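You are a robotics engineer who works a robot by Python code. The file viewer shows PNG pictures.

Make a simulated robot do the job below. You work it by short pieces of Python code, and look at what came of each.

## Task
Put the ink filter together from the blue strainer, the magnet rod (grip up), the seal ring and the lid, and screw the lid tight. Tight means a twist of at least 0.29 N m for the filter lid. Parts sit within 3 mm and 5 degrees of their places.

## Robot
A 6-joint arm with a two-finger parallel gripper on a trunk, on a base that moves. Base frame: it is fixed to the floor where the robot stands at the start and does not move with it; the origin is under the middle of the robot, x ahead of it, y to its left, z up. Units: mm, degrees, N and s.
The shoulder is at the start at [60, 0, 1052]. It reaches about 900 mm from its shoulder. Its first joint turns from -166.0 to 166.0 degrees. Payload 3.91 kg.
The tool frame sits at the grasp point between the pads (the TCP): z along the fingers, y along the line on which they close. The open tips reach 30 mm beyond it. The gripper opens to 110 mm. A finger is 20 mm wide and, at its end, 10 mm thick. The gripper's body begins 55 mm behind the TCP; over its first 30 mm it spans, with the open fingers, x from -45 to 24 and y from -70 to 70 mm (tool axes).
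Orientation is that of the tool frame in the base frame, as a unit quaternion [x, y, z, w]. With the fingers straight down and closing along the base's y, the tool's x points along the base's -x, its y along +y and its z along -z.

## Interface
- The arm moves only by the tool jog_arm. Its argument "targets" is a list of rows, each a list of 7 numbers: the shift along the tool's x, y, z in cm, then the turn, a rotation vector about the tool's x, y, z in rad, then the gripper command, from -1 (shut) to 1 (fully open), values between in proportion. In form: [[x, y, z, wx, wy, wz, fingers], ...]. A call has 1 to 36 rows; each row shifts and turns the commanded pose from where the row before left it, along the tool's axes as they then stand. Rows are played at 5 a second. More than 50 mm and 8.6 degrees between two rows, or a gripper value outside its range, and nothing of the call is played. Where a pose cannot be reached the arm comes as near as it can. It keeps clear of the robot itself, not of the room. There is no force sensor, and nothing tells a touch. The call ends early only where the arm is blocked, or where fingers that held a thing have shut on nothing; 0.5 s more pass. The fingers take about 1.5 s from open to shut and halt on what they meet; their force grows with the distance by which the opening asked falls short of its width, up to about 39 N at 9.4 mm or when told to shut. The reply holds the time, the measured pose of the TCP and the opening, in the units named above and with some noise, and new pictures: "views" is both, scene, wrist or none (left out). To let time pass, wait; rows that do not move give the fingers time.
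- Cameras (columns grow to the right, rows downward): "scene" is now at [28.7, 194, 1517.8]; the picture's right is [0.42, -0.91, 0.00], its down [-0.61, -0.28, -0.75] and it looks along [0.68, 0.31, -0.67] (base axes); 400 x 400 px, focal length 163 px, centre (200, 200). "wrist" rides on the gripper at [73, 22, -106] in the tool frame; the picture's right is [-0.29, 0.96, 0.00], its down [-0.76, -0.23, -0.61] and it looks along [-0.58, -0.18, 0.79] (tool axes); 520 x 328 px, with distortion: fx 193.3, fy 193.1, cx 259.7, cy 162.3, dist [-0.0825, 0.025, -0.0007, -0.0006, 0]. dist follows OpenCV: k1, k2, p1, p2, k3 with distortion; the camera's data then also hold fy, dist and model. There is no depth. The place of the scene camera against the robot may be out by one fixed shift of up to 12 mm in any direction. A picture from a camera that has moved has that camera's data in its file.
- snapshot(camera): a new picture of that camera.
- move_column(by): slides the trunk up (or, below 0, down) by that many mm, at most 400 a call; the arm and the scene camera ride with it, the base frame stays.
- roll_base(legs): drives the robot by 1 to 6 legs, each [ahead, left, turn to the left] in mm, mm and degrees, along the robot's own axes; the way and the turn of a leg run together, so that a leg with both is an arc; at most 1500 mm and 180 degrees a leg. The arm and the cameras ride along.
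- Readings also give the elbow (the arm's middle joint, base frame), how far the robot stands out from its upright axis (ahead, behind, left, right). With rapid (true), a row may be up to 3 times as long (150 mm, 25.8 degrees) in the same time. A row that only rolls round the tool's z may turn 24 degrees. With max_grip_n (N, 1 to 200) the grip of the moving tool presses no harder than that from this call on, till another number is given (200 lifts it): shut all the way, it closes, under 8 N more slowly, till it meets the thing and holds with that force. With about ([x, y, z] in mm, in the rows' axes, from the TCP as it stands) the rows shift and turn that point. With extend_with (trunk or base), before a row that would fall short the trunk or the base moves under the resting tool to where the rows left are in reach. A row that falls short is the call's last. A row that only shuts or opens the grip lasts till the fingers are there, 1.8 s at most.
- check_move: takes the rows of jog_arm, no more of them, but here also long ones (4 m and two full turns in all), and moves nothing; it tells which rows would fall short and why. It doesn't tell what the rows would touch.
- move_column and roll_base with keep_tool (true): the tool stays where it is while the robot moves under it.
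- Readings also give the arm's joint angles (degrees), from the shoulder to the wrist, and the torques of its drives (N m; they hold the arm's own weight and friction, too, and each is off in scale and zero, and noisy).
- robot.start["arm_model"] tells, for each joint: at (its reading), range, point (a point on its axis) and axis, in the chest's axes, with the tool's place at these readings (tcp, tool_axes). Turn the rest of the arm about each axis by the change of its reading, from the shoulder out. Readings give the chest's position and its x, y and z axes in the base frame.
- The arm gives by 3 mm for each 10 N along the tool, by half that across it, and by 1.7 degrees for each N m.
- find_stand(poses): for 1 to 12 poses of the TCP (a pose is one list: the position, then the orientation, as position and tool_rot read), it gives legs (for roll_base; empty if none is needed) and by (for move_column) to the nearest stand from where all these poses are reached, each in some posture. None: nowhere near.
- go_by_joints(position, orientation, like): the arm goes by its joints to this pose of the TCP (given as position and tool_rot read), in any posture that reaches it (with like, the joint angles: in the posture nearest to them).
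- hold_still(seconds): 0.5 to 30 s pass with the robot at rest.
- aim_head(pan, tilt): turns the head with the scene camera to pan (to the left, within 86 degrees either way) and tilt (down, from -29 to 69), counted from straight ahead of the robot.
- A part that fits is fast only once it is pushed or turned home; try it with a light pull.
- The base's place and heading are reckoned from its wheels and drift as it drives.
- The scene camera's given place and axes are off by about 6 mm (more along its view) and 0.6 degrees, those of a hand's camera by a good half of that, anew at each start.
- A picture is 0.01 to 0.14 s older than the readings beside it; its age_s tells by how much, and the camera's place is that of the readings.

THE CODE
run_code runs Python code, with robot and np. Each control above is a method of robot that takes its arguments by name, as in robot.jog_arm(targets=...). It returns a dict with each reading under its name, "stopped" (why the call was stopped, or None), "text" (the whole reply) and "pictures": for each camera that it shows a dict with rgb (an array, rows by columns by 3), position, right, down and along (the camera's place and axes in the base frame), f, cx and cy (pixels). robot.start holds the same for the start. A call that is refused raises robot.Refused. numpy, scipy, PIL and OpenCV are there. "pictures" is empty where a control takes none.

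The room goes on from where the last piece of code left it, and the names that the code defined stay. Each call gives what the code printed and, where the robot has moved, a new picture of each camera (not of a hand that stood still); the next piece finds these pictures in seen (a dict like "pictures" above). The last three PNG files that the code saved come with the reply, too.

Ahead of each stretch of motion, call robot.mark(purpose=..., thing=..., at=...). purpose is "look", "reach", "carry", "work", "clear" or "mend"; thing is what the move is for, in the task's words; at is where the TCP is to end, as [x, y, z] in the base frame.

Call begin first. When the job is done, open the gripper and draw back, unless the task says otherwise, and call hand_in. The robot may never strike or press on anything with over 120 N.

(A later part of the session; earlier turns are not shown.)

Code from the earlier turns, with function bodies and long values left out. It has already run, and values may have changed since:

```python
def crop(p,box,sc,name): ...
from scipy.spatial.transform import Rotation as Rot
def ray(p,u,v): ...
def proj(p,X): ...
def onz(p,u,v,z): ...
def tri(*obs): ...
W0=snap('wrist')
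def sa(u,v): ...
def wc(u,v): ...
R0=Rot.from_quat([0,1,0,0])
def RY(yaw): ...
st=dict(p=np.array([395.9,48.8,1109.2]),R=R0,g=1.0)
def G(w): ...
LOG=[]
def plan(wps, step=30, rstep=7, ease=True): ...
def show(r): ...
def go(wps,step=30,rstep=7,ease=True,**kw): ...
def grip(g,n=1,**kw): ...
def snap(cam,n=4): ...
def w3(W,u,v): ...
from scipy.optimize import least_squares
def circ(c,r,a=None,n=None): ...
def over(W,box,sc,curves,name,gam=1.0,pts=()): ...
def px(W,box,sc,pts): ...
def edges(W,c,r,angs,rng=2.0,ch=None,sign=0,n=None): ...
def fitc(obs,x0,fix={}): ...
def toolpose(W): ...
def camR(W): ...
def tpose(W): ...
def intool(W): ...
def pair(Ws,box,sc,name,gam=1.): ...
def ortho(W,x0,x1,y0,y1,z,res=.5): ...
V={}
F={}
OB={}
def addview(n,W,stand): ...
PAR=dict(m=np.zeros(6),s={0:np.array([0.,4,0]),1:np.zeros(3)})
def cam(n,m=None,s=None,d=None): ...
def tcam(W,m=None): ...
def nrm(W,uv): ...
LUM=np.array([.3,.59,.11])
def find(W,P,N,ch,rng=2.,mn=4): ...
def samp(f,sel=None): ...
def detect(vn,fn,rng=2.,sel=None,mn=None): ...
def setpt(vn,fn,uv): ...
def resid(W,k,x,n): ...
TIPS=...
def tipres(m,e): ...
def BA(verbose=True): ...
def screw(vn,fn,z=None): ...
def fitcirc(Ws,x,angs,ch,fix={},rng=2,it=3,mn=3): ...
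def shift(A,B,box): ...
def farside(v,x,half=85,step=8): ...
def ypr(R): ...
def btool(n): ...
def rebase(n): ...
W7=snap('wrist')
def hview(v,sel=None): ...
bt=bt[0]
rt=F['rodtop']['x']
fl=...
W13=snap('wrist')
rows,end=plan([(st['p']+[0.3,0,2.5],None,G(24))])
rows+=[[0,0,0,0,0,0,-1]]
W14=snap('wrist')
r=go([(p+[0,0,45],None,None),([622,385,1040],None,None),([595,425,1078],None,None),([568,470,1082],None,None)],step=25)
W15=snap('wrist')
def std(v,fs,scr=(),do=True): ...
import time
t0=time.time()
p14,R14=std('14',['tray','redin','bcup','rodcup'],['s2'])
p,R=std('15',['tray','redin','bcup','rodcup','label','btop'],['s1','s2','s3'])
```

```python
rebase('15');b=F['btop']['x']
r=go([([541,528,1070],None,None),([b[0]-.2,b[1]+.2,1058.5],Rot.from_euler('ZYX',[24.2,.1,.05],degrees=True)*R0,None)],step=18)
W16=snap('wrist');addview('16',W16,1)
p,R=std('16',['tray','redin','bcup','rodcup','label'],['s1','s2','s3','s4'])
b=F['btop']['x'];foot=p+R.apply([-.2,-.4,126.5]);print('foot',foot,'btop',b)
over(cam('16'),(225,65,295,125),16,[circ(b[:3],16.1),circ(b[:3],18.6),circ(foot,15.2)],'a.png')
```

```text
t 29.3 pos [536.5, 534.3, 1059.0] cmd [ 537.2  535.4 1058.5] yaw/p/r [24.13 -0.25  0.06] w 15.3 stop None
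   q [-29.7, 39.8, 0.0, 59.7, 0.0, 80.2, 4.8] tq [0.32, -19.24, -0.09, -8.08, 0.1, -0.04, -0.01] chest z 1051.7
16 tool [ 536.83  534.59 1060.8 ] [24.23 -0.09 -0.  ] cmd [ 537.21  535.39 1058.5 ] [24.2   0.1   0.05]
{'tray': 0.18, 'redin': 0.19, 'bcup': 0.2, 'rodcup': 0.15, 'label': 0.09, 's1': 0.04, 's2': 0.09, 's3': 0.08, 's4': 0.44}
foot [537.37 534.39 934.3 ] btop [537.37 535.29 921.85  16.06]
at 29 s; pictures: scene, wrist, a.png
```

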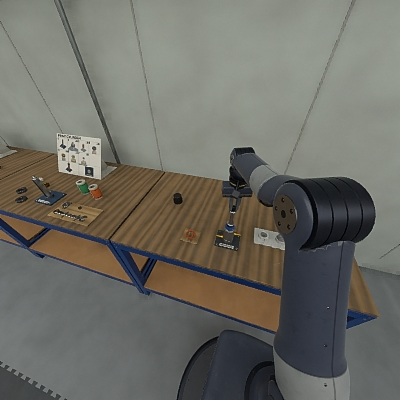

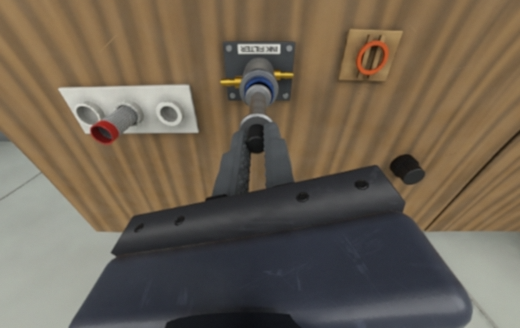

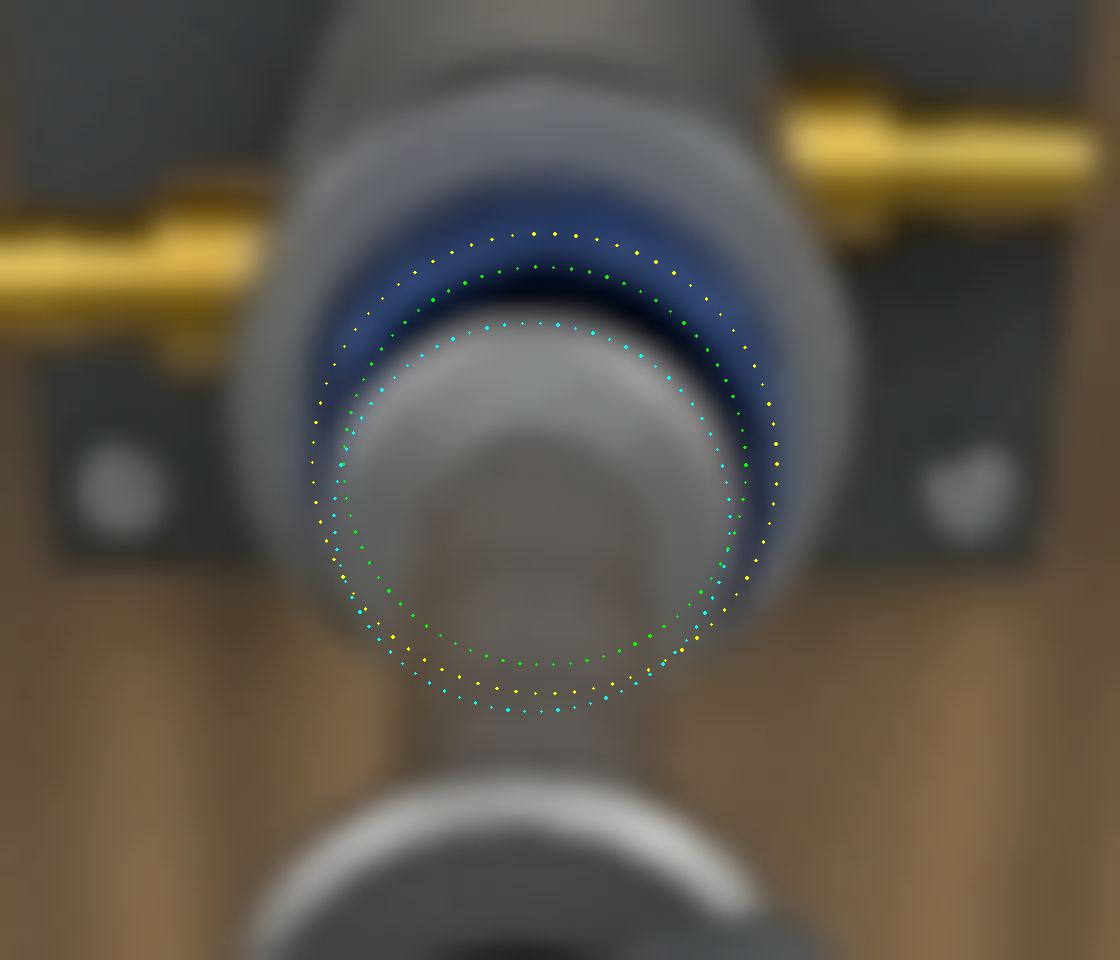

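```python
rebase('16');p=st['p'].copy()
r=go([(p+[-.3,.7,-5],None,None),(p+[-.3,.7,-22],None,None)],step=5)
W17=snap('wrist');print(tpose(W17)[0],ypr(tpose(W17)[1]))
pair([W16,W17],(225,60,295,165),9,'a.png')
```

```text
t 31.0 pos [536.9, 535.2, 1037.7] cmd [ 536.5  535.3 1038.8] yaw/p/r [24.13 -0.25  0.06] w 15.3 stop None
   q [-29.8, 40.9, 0.0, 61.9, 0.0, 77.0, 4.9] tq [0.54, -19.31, -0.13, -7.71, 0.02, -0.07, -0.05] chest z 1051.7
[ 537.91  535.57 1037.36] [24.23 -0.07  0.06]
at 31 s; pictures: scene, wrist, a.png
```

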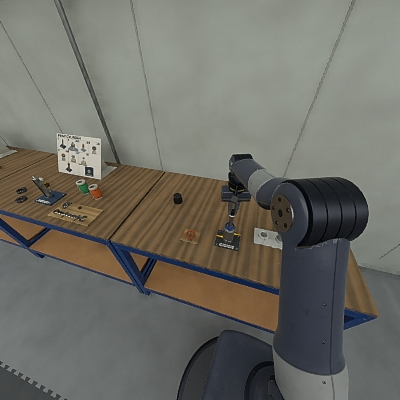

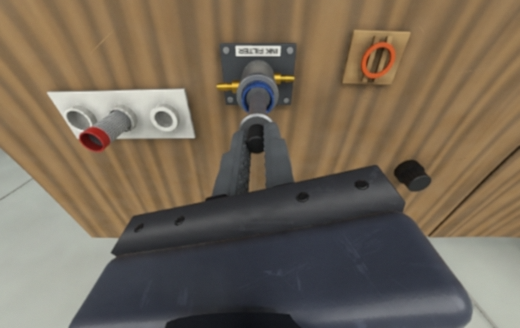

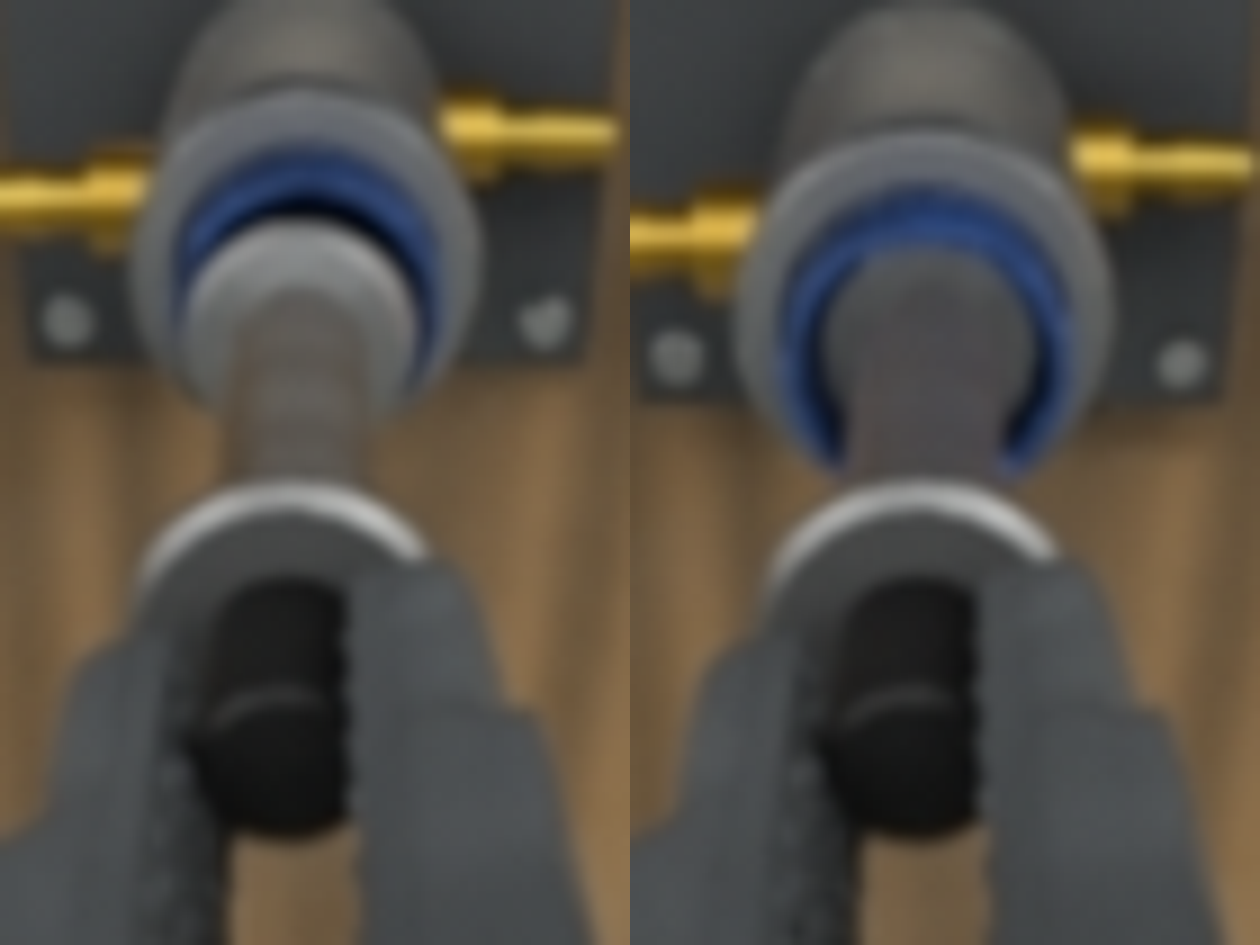

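```python
def chain(segs,**kw):
    keep=dict(st);rows=[]
    for wps,step in segs:
        rr,end=plan(wps,step,ease=step>6);rows+=rr;st['p'],st['R'],st['g']=end
    try: r=robot.jog_arm(targets=rows,**kw)
    except Exception: st.update(keep);raise
    LOG.append(r);show(r)
    if r['stopped']: print(r['text'])
    return r
p=st['p'].copy()
r=chain([([([p[0]-.3,p[1],974],None,None)],14),([([p[0]-.3,p[1],959],None,None)],4)])
W18=snap('wrist');print(tpose(W18)[0],ypr(tpose(W18)[1]))
crop(W18,(205,85,315,175),11,'a.png')
```

```text
t 33.5 pos [536.3, 535.4, 958.6] cmd [536.2 535.3 959. ] yaw/p/r [24.13 -0.14  0.09] w 15.3 stop None
   q [-29.8, 45.9, 0.0, 67.8, 0.0, 66.1, 4.9] tq [-0.45, -18.83, -0.07, -6.74, 0.13, -0.18, 0.0] chest z 1051.8
[536.66 534.23 958.48] [24.24 -0.06 -0.02]
at 34 s; pictures: scene, wrist, a.png
```

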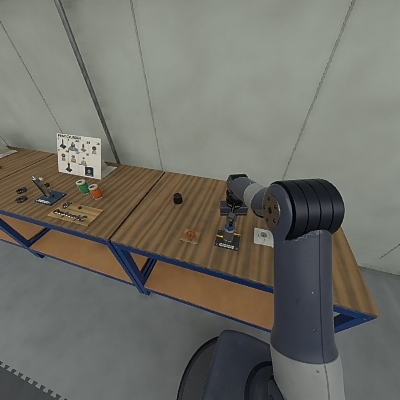

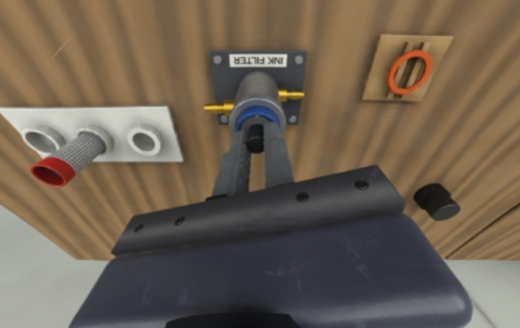

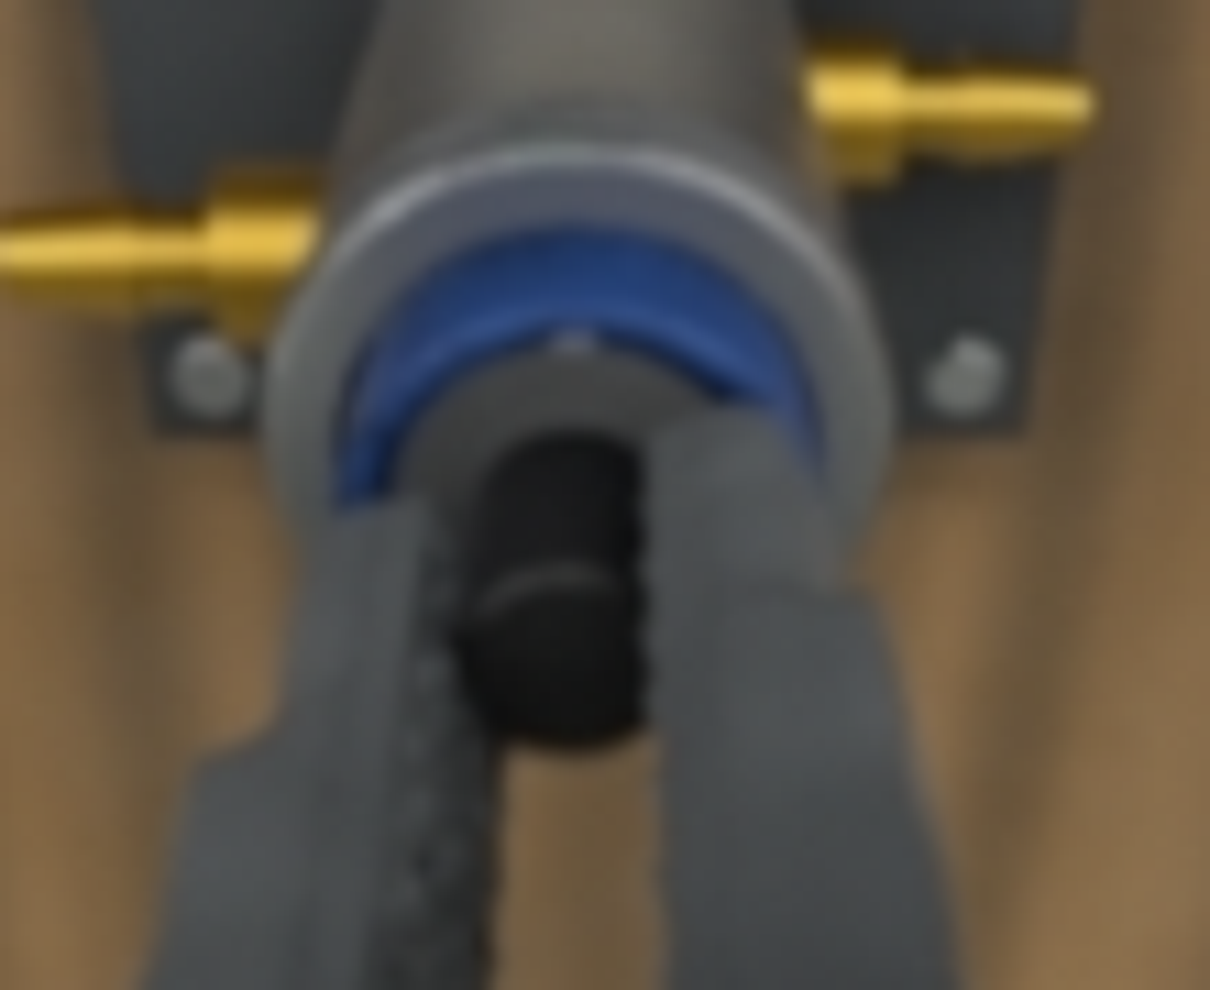

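```python
robot.mark(purpose='clear',thing='magnet rod',at=[536,535,990])
r=grip(G(30))
W19=snap('wrist');addview('19',W19,1)
std('19',['tray','redin','rodcup','label'],['s1','s3'])
print('rod top',fitcirc([cam('19')],[537,535,940,7.4],np.arange(-80,100,10.),LUM,{3:7.45}))
g=tri(px(cam('6'),(380,15),12,[(562,445)])[0],(cam('9'),421.5,74.5));print(g)
Cs=[cam(v) for v in('6','7','8','9','15','16','19')]
ro=fitcirc(Cs,[*g[0],26],np.arange(-15,160,8.),[-1,1,0],rng=3);print('outer far',ro)
rn=fitcirc(Cs,[*g[0],26],np.arange(165,340,8.),[-1,1,0],rng=3);print('outer near',rn)
ri=fitcirc(Cs,[*g[0],20],np.arange(165,340,8.),[1,-1,0],rng=3);print('inner near',ri)
ra=fitcirc(Cs,[*g[0],26],np.arange(0,360,8.),[-1,1,0],rng=3);print('outer all',ra)
x=ra[0]
over(cam('9'),(360,25,480,115),11,[circ(x[:3],x[3]),circ(ri[0][:3],ri[0][3])],'a.png')
pair([W18,W19],(220,85,300,170),9,'b.png')
```

```text
t 34.2 pos [535.3, 536.0, 957.6] cmd [536.2 535.3 959. ] yaw/p/r [24.13 -0.09 -0.14] w 30.0 stop None
   q [-30.0, 45.9, 0.0, 67.9, -0.1, 66.0, 5.1] tq [0.6, -19.39, -0.01, -6.4, 0.11, -0.1, -0.07] chest z 1051.7
19 tool [535.35 535.15 958.29] [24.25  0.03 -0.1 ] cmd [536.23 535.29 959.  ] [24.23 -0.09 -0.  ]
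{'tray': 0.08, 'redin': 0.22, 'rodcup': 0.06, 'label': 0.04, 's1': 0.13, 's3': 0.1}
rod top (array([505.49, 531.82, 985.25,   7.45]), 0.25, 15)
(array([481.5, 725.7, 810.2]), [0.4, 0.4])
outer far (array([483.02, 719.67, 817.7 ,  26.02]), 0.22, 154)
outer near (array([482.4 , 719.17, 815.43,  25.82]), 0.26, 154)
inner near (array([482.98, 719.66, 817.45,  19.24]), 0.23, 154)
outer all (array([482.75, 719.24, 817.22,  26.54]), 0.45, 315)
at 34 s; pictures: scene, wrist, a.png, b.png
```

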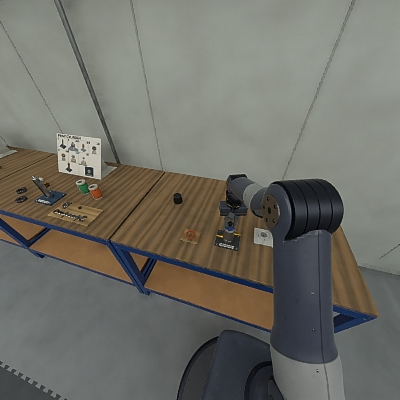

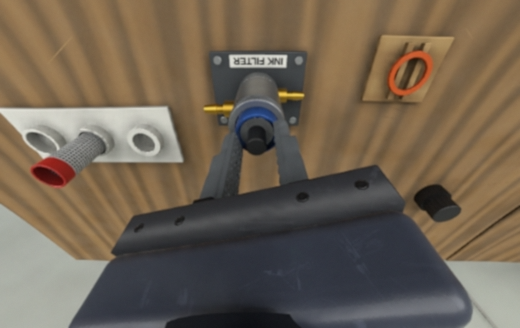

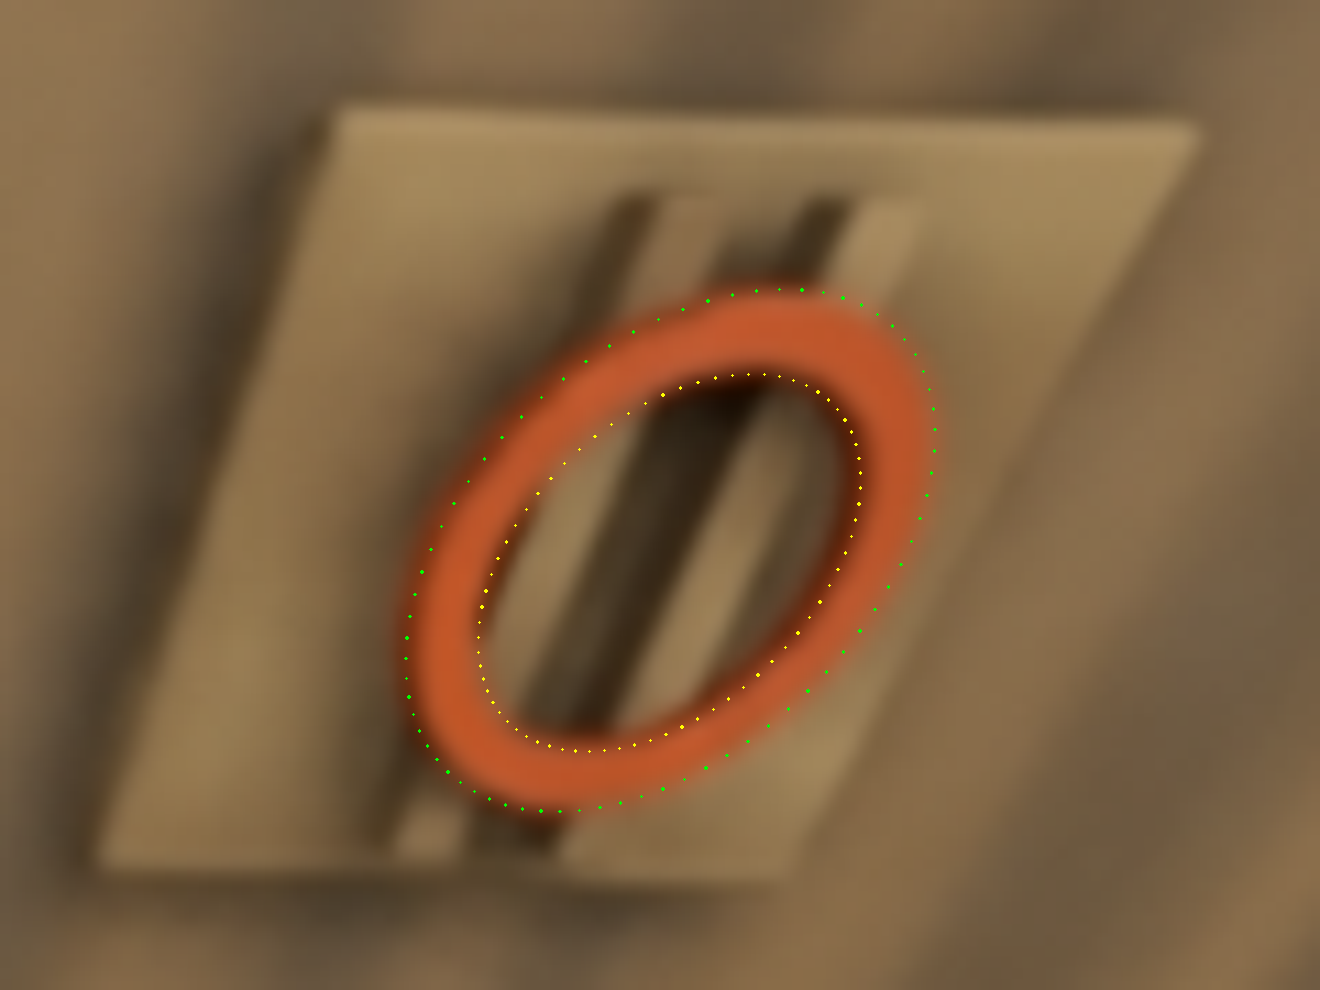

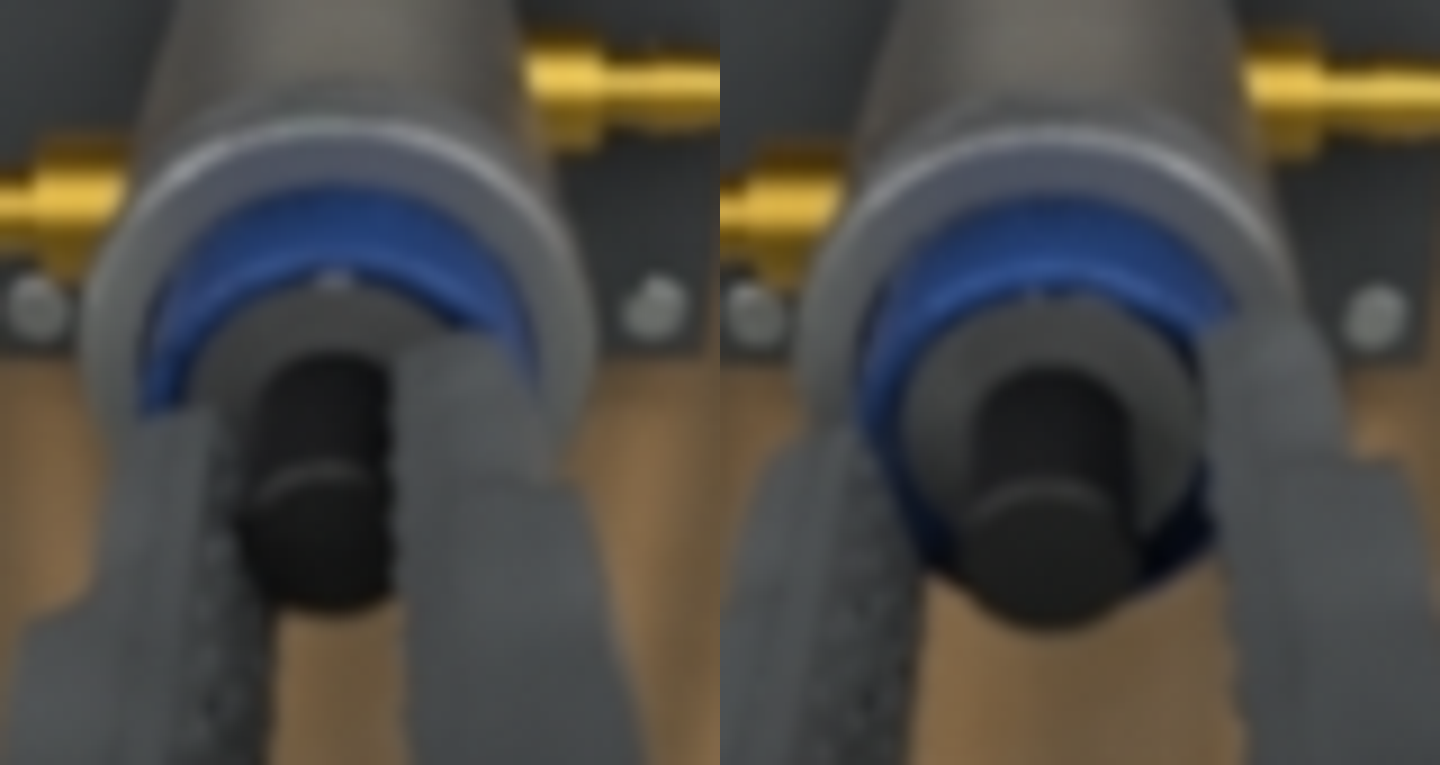

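```python
TIPS+= [(35.5,(225,60),[(92*8/12,880*8/12),(615*8/12,730*8/12)]),]
TN2=[(w,nrm(W0,[o[1:] for o in px(W0,b,8,p)])) for w,b,p in TIPS]
def tipres(m,e):
    U=tcam(W0,m);out=[]
    for w,n in TN2:
        D=n@np.array([U['right'],U['down'],U['along']]);P=U['position']+D*((30-U['position'][2])/D[:,2])[:,None]
        hx=10+e[0];hy=w/2+e[1];M=np.array([[hx,-hy],[-hx,-hy],[hx,hy],[-hx,hy]]);M=M[[0,2]] if len(P)==2 else M[:len(P)]
        out.append((P[:,:2]-M).ravel()/.4)
    return np.r_[np.concatenate(out),(e[0]+.2)/.4,e[1]/3,(m[2]-(-4.75-4.2))/MZS]
MZS=100
s_=least_squares(lambda x:tipres(np.r_[x[:3],PAR['m'][3:]],x[3:]),np.zeros(5));print('tips alone',s_.x)
MZS=.4
F['ring']=dict(k='c',x=ro[0].copy(),ch=[-1,1,0]);F['ringin']=dict(k='c',x=ri[0].copy(),ch=[1,-1,0])
for v in('6','7','8','9','15','16','19'):
    detect(v,'ring',1.5,farside(v,ro[0],85,12));detect(v,'ringin',1.5,farside(v,ro[0],85,12)+180)
m0=PAR['m'].copy();dm=np.array([2.2,.75,-4.2]);PAR['m'][:3]+=dm
for f in F.values(): f['x'][:3]+=RY(24.2).apply(dm)
BA(False);print(PAR['m'],{k:F[k]['x'] for k in('ring','ringin','hin','btop','tray','label')},btool('11')[0])
C6,C9,C15,C16=cam('6'),cam('9'),cam('15'),cam('16')
for a,b in (((308,92),(338,103)),((978,102),(1207,122)),((88,724),(93,868)),((655,738),(785,885))):
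    print('board',tri(px(C6,(380,15),12,[a])[0],px(C9,(360,25),11,[b])[0]))
print('rail',tri(px(C6,(380,15),12,[(702,155)])[0],px(C9,(360,25),11,[(860,197)])[0]))
print('rod in tool',fitcirc([tcam(W15)],[-2,-1,131,15],np.arange(-85,120,8.),[1,0,-1],{2:131}))
print('strainer in tool',fitcirc([tcam(W7)],[-2,-1,21,16],np.arange(0,360,8.),[0,0,1],{3:16.05}))
for v in V: print(v,V[v]['d'])
```

```text
tips alone [ 4.89  3.22 -7.04 -0.39  0.99]
[ 5.65  3.53 -8.57  0.18 -0.18 -0.21] {'ring': array([480.99, 719.26, 821.68,  26.02]), 'ringin': array([480.93, 719.51, 821.03,  19.18]), 'hin': array([534.91, 534.38, 910.49,  19.08]), 'btop': array([535.22, 534.91, 925.83,  16.05]), 'tray': array([638.8 , 284.95, 808.22,   7.49,  50.32, 130.33]), 'label': array([497.01, 529.34, 809.  ,   7.49,   7.48,  35.62])} [535.41 536.87 940.8 ]
board (array([446.6, 673.3, 801. ]), [0.0, 0.0])
board (array([435.3, 761.7, 804. ]), [0.2, 0.2])
board (array([526.4, 681.5, 805.5]), [0.2, 0.2])
board (array([513.6, 768.8, 808.8]), [0.2, 0.2])
rail (array([446.6, 715.7, 822. ]), [0.6, 0.6])
rod in tool (array([ -0.84,  -0.63, 131.  ,  16.25]), 0.34, 23)
strainer in tool (array([ 2.05,  0.24, 13.1 , 16.05]), 0.24, 45)
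0 [-0.12  0.05 -0.66 -0.03  0.05  0.02]
1 [-0.71  0.11  0.36 -0.01  0.02  0.03]
2 [ 0.16 -0.2   0.04  0.03 -0.03 -0.03]
3 [0.02 0.39 0.6  0.   0.   0.04]
5 [ 0.65 -0.35 -0.12 -0.04 -0.05 -0.05]
6 [ 0.7   0.97  0.19 -0.03 -0.05 -0.  ]
7 [ 0.23 -0.28 -0.07 -0.    0.06 -0.01]
8 [-0.35 -0.19  0.24 -0.01  0.02  0.08]
9 [-0.24 -0.35  1.36 -0.03 -0.05 -0.07]
10 [-0.65  0.56  0.6   0.01  0.   -0.04]
11 [-0.31  0.81 -1.08  0.05 -0.01  0.06]
12 [-0.47 -0.68 -0.36  0.04  0.03  0.03]
13 [ 0.34 -0.07  0.4   0.06  0.   -0.03]
14 [-0.12 -0.41 -0.14 -0.01 -0.01  0.02]
15 [ 0.44 -0.24 -0.98 -0.05  0.03  0.07]
16 [ 0.36 -0.87  0.73 -0.07 -0.02 -0.03]
19 [ 0.06  0.74 -1.12  0.09  0.   -0.07]
at 34 s; pictures: none, as the robot has not moved
```

```python
rebase('19');p=st['p'].copy();g=F['ring']['x']
robot.mark(purpose='reach',thing='seal ring',at=[481,719.4,846])
r=go([(p+[0,0,24],None,G(36)),([528,560,990],None,G(45)),([505,640,965],None,G(62)),([g[0]+2,g[1]-8,900],None,G(68)),([g[0],g[1],876],RY(24.2),None)],step=24)
W20=snap('wrist');addview('20',W20,1)
crop(W20,(0,0,520,328),3,'a.png');crop(W20,(195,60,325,175),9,'b.png')
```

```text
t 37.3 pos [482.4, 719.0, 876.8] cmd [481.  719.3 876. ] yaw/p/r [24.13  0.02 -0.11] w 68.3 stop None
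   q [-47.9, 63.3, 0.0, 50.1, -0.1, 66.7, 23.1] tq [0.45, -23.11, -0.11, -6.39, 0.07, -0.11, -0.07] chest z 1051.7
at 37 s; pictures: scene, wrist, a.png, b.png
```

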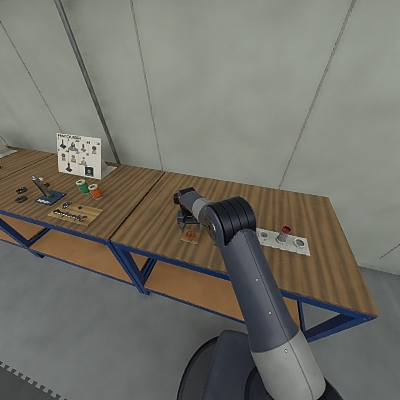

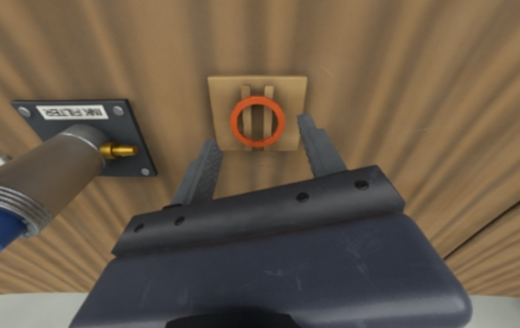

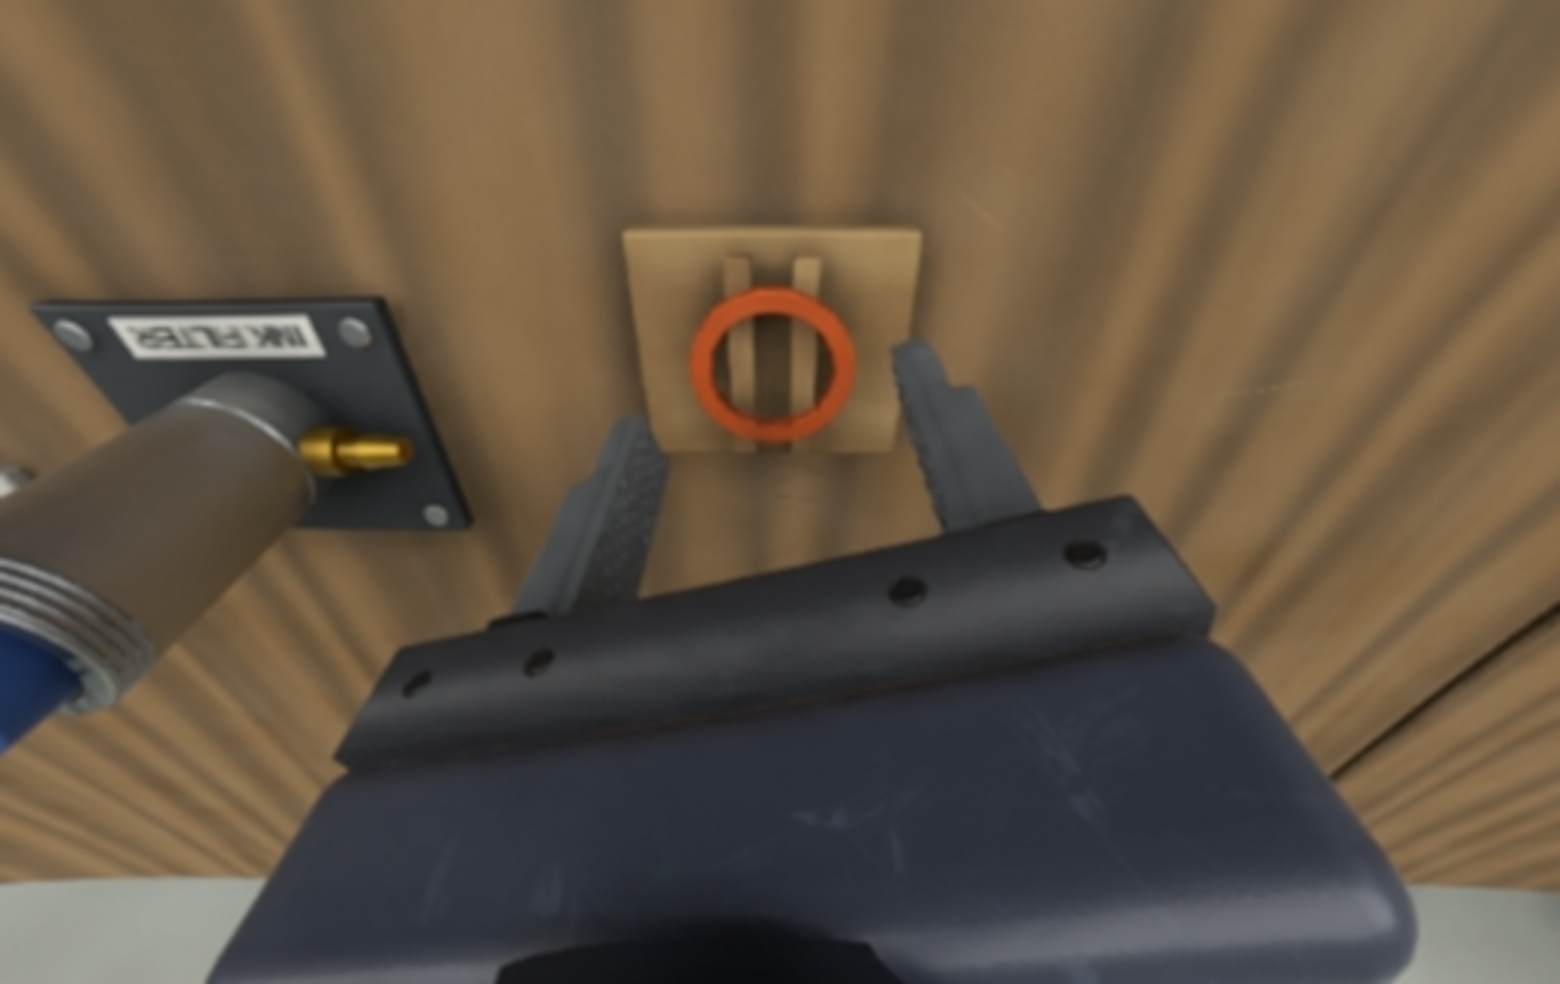

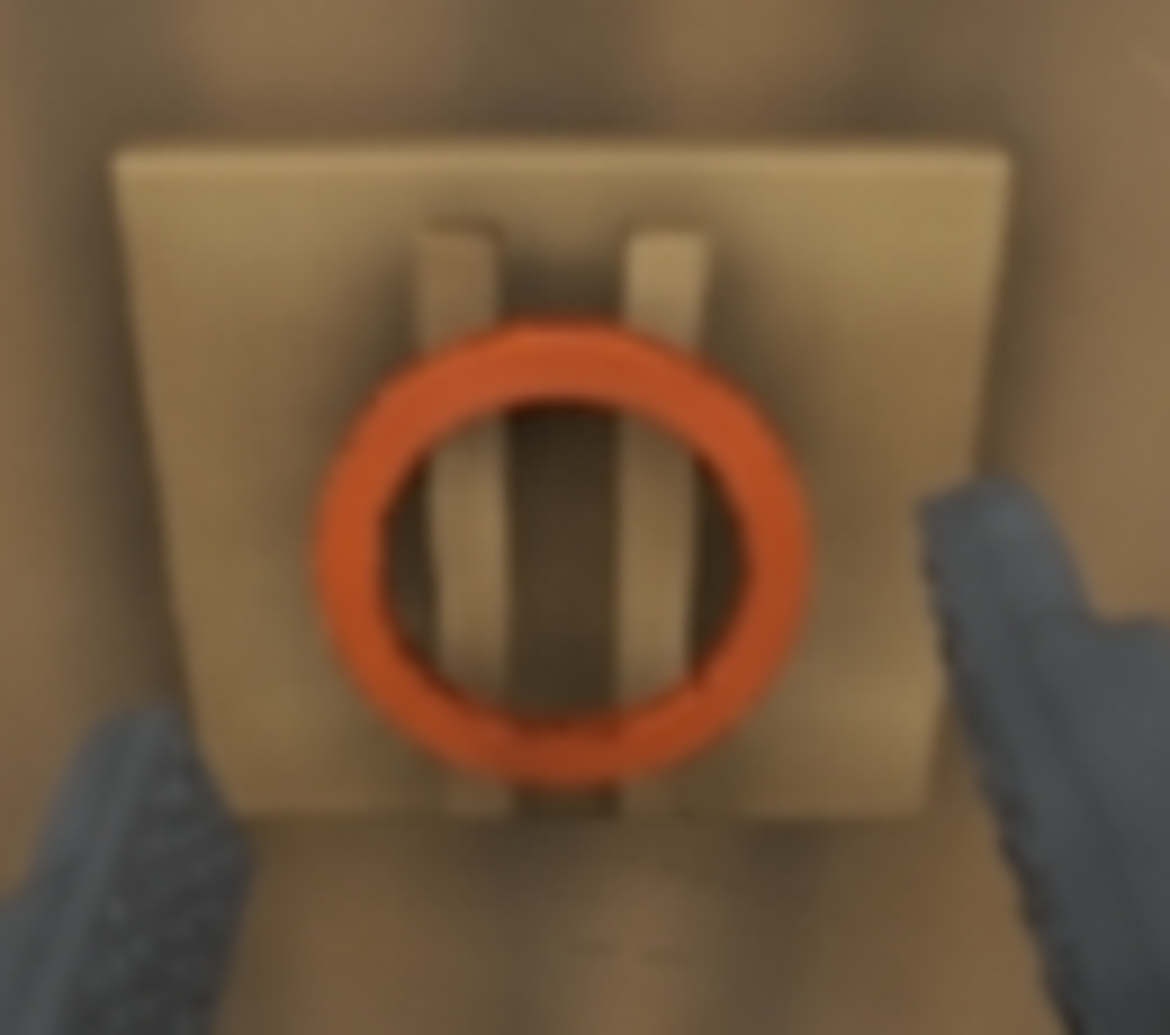

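```python
def ringdet(v,rng=2):
    g=F['ring']['x'];detect(v,'ring',rng,farside(v,g,85,10));detect(v,'ringin',rng,farside(v,g,85,10)+180)
ringdet('20',2.5)
p,R=std('20',['label'],['s1','s3','s4'])
print({k:F[k]['x'] for k in('ring','ringin','hin','btop','label')},PAR['m'])
C6,C9,C20=cam('6'),cam('9'),cam('20')
for a,b,c in (((308,92),(338,103),(112,152)),((978,102),(1207,122),(1012,152)),((88,724),(93,868),(212,818)),((655,738),(785,885),(920,818))):
    print('board',tri(px(C6,(380,15),12,[a])[0],px(C9,(360,25),11,[b])[0],px(C20,(195,60),9,[c])[0]))
print('rail',tri(px(C20,(195,60),9,[(629,232)])[0],px(C9,(360,25),11,[(860,197)])[0]))
g=F['ring']['x']
print('near/bottom',fitcirc([C6,C9,C20,cam('19')],[*g[:2],g[2]-3,26],np.arange(180,270,6.),[-1,1,0],{0:g[0],1:g[1],3:g[3]}))
print('inner far/bottom',fitcirc([C6,C9,C20,cam('19')],[*g[:2],g[2]-3,19.3],np.arange(0,90,6.),[1,-1,0],{0:g[0],1:g[1],3:F['ringin']['x'][3]}))
print(R.inv().apply(g[:3]-p))
```

```text
20 tool [480.8  719.78 876.28] [24.16  0.06 -0.17] cmd [480.99 719.26 876.  ] [24.2  0.   0. ]
{'ring': 0.07, 'ringin': 0.18, 'label': 0.06, 's1': 0.27, 's3': 0.02, 's4': 10.94}
{'ring': array([481.05, 719.18, 821.74,  25.99]), 'ringin': array([480.93, 719.38, 821.24,  19.26]), 'hin': array([534.86, 534.25, 910.8 ,  19.06]), 'btop': array([535.18, 534.79, 926.1 ,  16.03]), 'label': array([497.01, 529.24, 809.46,   7.49,   7.46,  35.56])} [ 5.64  3.52 -8.58  0.17 -0.18 -0.2 ]
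board (array([447.1, 669.5, 807.2]), [0.2, 0.3, 0.3])
board (array([435.6, 758.5, 807.4]), [0.3, 0.2, 0.1])
board (array([526.1, 680. , 807.9]), [0.3, 0.3, 0.4])
board (array([513.5, 767.9, 809.8]), [0.2, 0.2, 0.0])
rail (array([446.3, 721.4, 815.8]), [0.1, 0.1])
near/bottom (array([481.05, 719.18, 818.11,  25.99]), 0.31, 60)
inner far/bottom (array([481.05, 719.18, 819.45,  19.26]), 0.43, 60)
[-0.03 -0.48 54.54]
at 37 s; pictures: none, as the robot has not moved
```

```python
for k in [k for k in OB if k[1]=='s4']: del OB[k]
F['s4']['x']=F['s2']['x']+F['s3']['x']-F['s1']['x']
for v in('7','8','16','20'): screw(v,'s4')
rebase('20');g=F['ring']['x']
r=go([([g[0],g[1],845.2],None,G(62))],step=10)
print(tpose(snap('wrist',1))[0])
r=grip(-1,max_grip_n=12)
W21=snap('wrist');addview('21',W21,1)
crop(W21,(195,85,325,185),9,'a.png')
```

```text
t 39.0 pos [483.2, 719.6, 844.6] cmd [481.  719.2 845.2] yaw/p/r [24.13  0.14 -0.09] w 63.9 stop None
   q [-47.7, 66.2, 0.0, 50.1, -0.1, 63.8, 23.0] tq [-0.09, -22.92, -0.07, -6.52, 0.03, -0.06, 0.03] chest z 1051.7
[481.68 718.89 844.72]
t 40.3 pos [482.1, 719.5, 844.5] cmd [481.  719.2 845.2] yaw/p/r [24.13 -0.27  0.18] w 51.4 stop None
   q [-47.8, 66.0, 0.0, 50.5, 0.0, 63.1, 22.9] tq [0.42, -22.06, -0.04, -6.03, 0.03, -0.14, -0.03] chest z 1051.8
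at 40 s; pictures: scene, wrist, a.png
```

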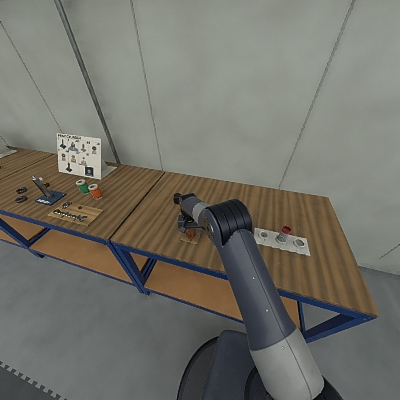

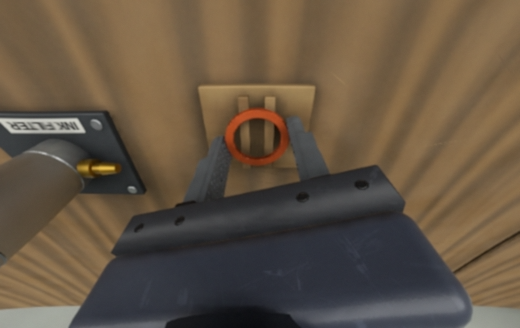

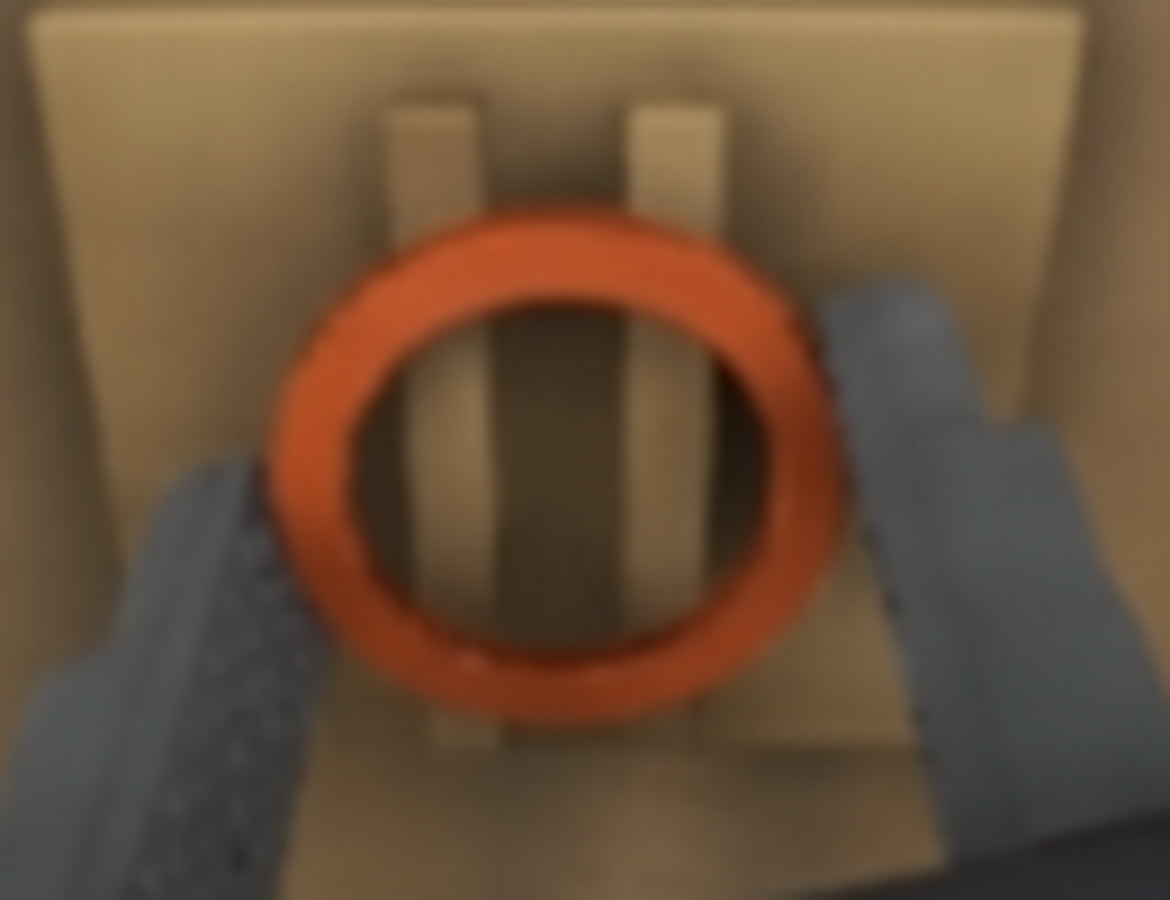

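```python
robot.mark(purpose='carry',thing='seal ring',at=[535.2,534.8,942])
p=st['p'].copy()
r=go([(p+[0,0,30],None,None),([492,680,945],None,None),([512,610,992],None,None),([530,550,996],None,None),([534.8,534.6,985],None,None)],step=24)
W22=snap('wrist');addview('22',W22,1)
p,R=std('22',['tray','redin','rodcup','label'],['s1','s3'])
def ringtool(W):
    a=fitcirc([tcam(W)],[0,0,23.3,26],np.arange(140,255,6.),[-1,1,0],{2:23.0});b=fitcirc([tcam(W)],[0,0,23.3,19.3],np.arange(-65,100,6.),[1,-1,0],{2:23.4});print(a,b);return a[0],b[0]
ringtool(W21);a,b=ringtool(W22)
print(p+R.apply(b[:3]),F['btop']['x'],F['hin']['x'])
pair([W21,W22],(215,70,305,175),8,'a.png')
```

```text
t 43.5 pos [535.0, 535.0, 984.7] cmd [534.8 534.6 985. ] yaw/p/r [24.13 -0.16  0.2 ] w 51.3 stop None
   q [-29.8, 43.8, 0.0, 66.6, 0.1, 69.3, 4.9] tq [0.15, -19.22, -0.1, -6.75, -0.06, -0.06, 0.03] chest z 1050.4
22 tool [535.27 534.92 985.24] [24.18 -0.06  0.19] cmd [534.8 534.6 985. ] [24.16  0.06 -0.17]
{'tray': 0.12, 'redin': 0.23, 'rodcup': 0.06, 'label': 0.08, 's1': 0.09, 's3': 0.23}
(array([ 0.78, -0.29, 23.  , 25.79]), 0.13, 20) (array([ 0.89,  0.35, 23.4 , 19.4 ]), 0.19, 28)
(array([ 0.87, -0.19, 23.  , 25.6 ]), 0.13, 20) (array([ 0.65,  0.3 , 23.4 , 19.48]), 0.22, 28)
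[534.55 535.01 961.84] [535.18 534.75 926.11  16.03] [534.85 534.21 910.81  19.05]
at 44 s; pictures: scene, wrist, a.png
```

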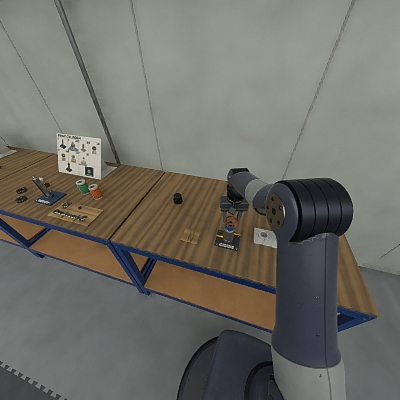

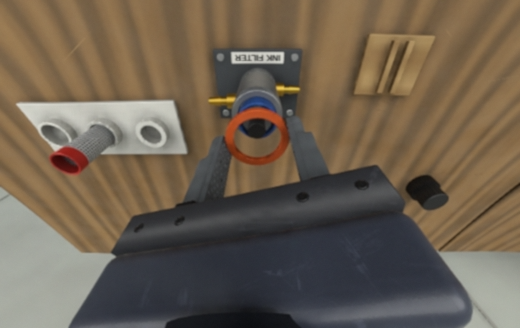

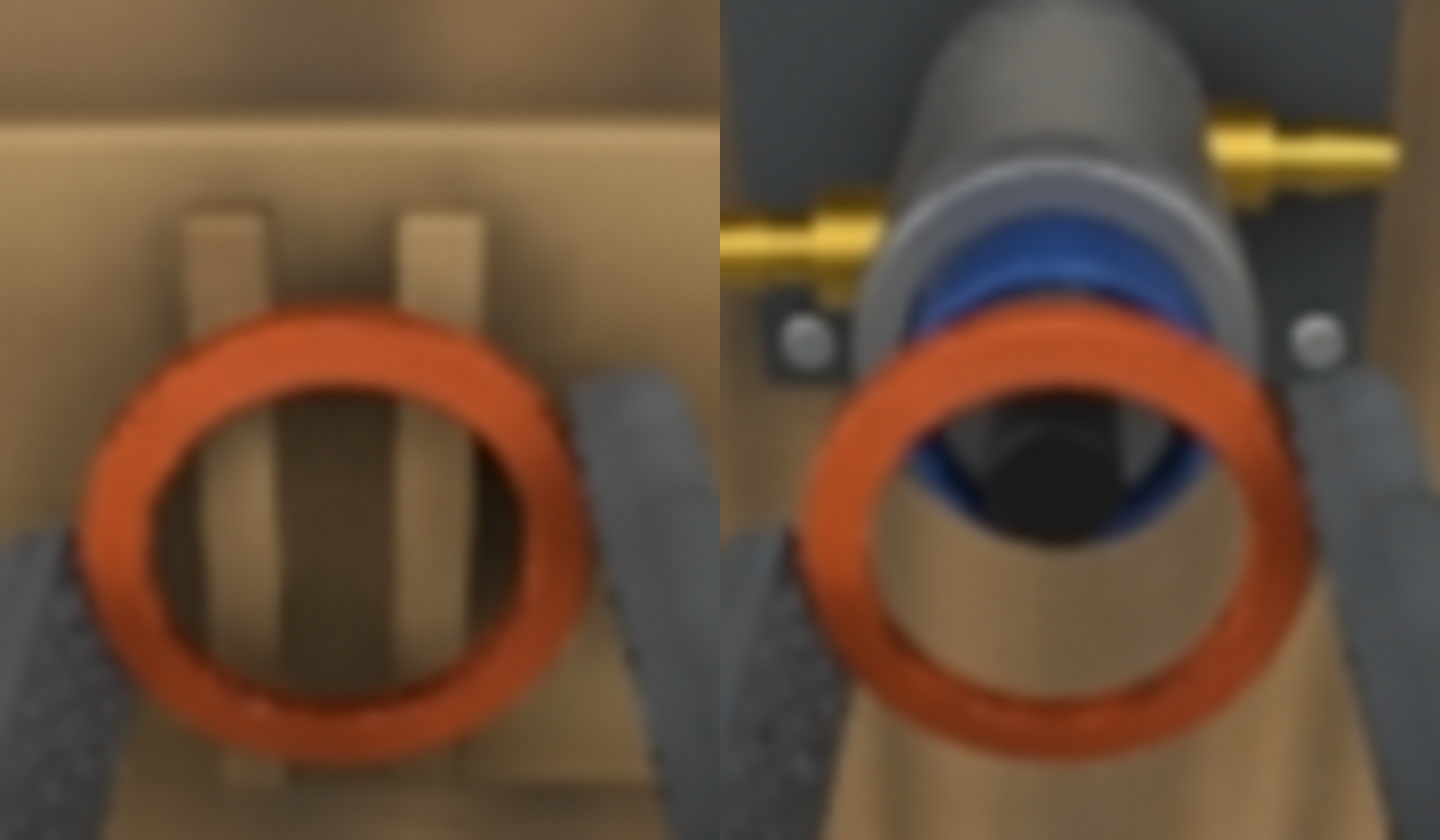

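```python
rebase('22');p=st['p'].copy()
r=go([([p[0]+.4,p[1],956.5],None,None)],step=10)
W23=snap('wrist');addview('23',W23,1)
p,R=std('23',['tray','redin','rodcup','label'],['s1','s3'])
a,b=ringtool(W23);rc=p+R.apply([.75,.05,23.3]);bt=F['btop']['x']
print(rc,bt)
print('collar 22',fitcirc([cam('22')],[*bt[:3],18.6],np.arange(-50,65,8.),[1,0,-1],{2:bt[2],3:18.7}))
over(cam('23'),(215,85,305,175),13,[circ(bt[:3],16.05),circ(bt[:3],18.6),circ(rc,19.5)],'a.png');crop(W23,(215,85,305,175),13,'b.png')
```

```text
t 44.9 pos [536.3, 533.9, 955.1] cmd [535.7 534.9 956.5] yaw/p/r [24.13 -0.16  0.2 ] w 51.3 stop None
   q [-29.7, 46.2, 0.0, 68.0, 0.1, 65.6, 4.8] tq [0.1, -18.94, -0.01, -6.87, -0.01, -0.1, 0.01] chest z 1050.4
23 tool [536.88 533.92 955.65] [24.15 -0.09  0.03] cmd [535.67 534.92 956.5 ] [24.18 -0.06  0.19]
{'tray': 0.12, 'redin': 0.24, 'rodcup': 0.09, 'label': 0.03, 's1': 0.04, 's3': 0.19}
(array([ 1.21, -0.12, 23.  , 25.89]), 0.15, 20) (array([ 0.95,  0.36, 23.4 , 19.23]), 0.13, 28)
[536.21 533.68 932.35] [535.24 534.79 926.08  16.03]
collar 22 (array([535.48, 534.65, 926.08,  18.7 ]), 0.27, 15)
at 45 s; pictures: scene, wrist, a.png, b.png
```

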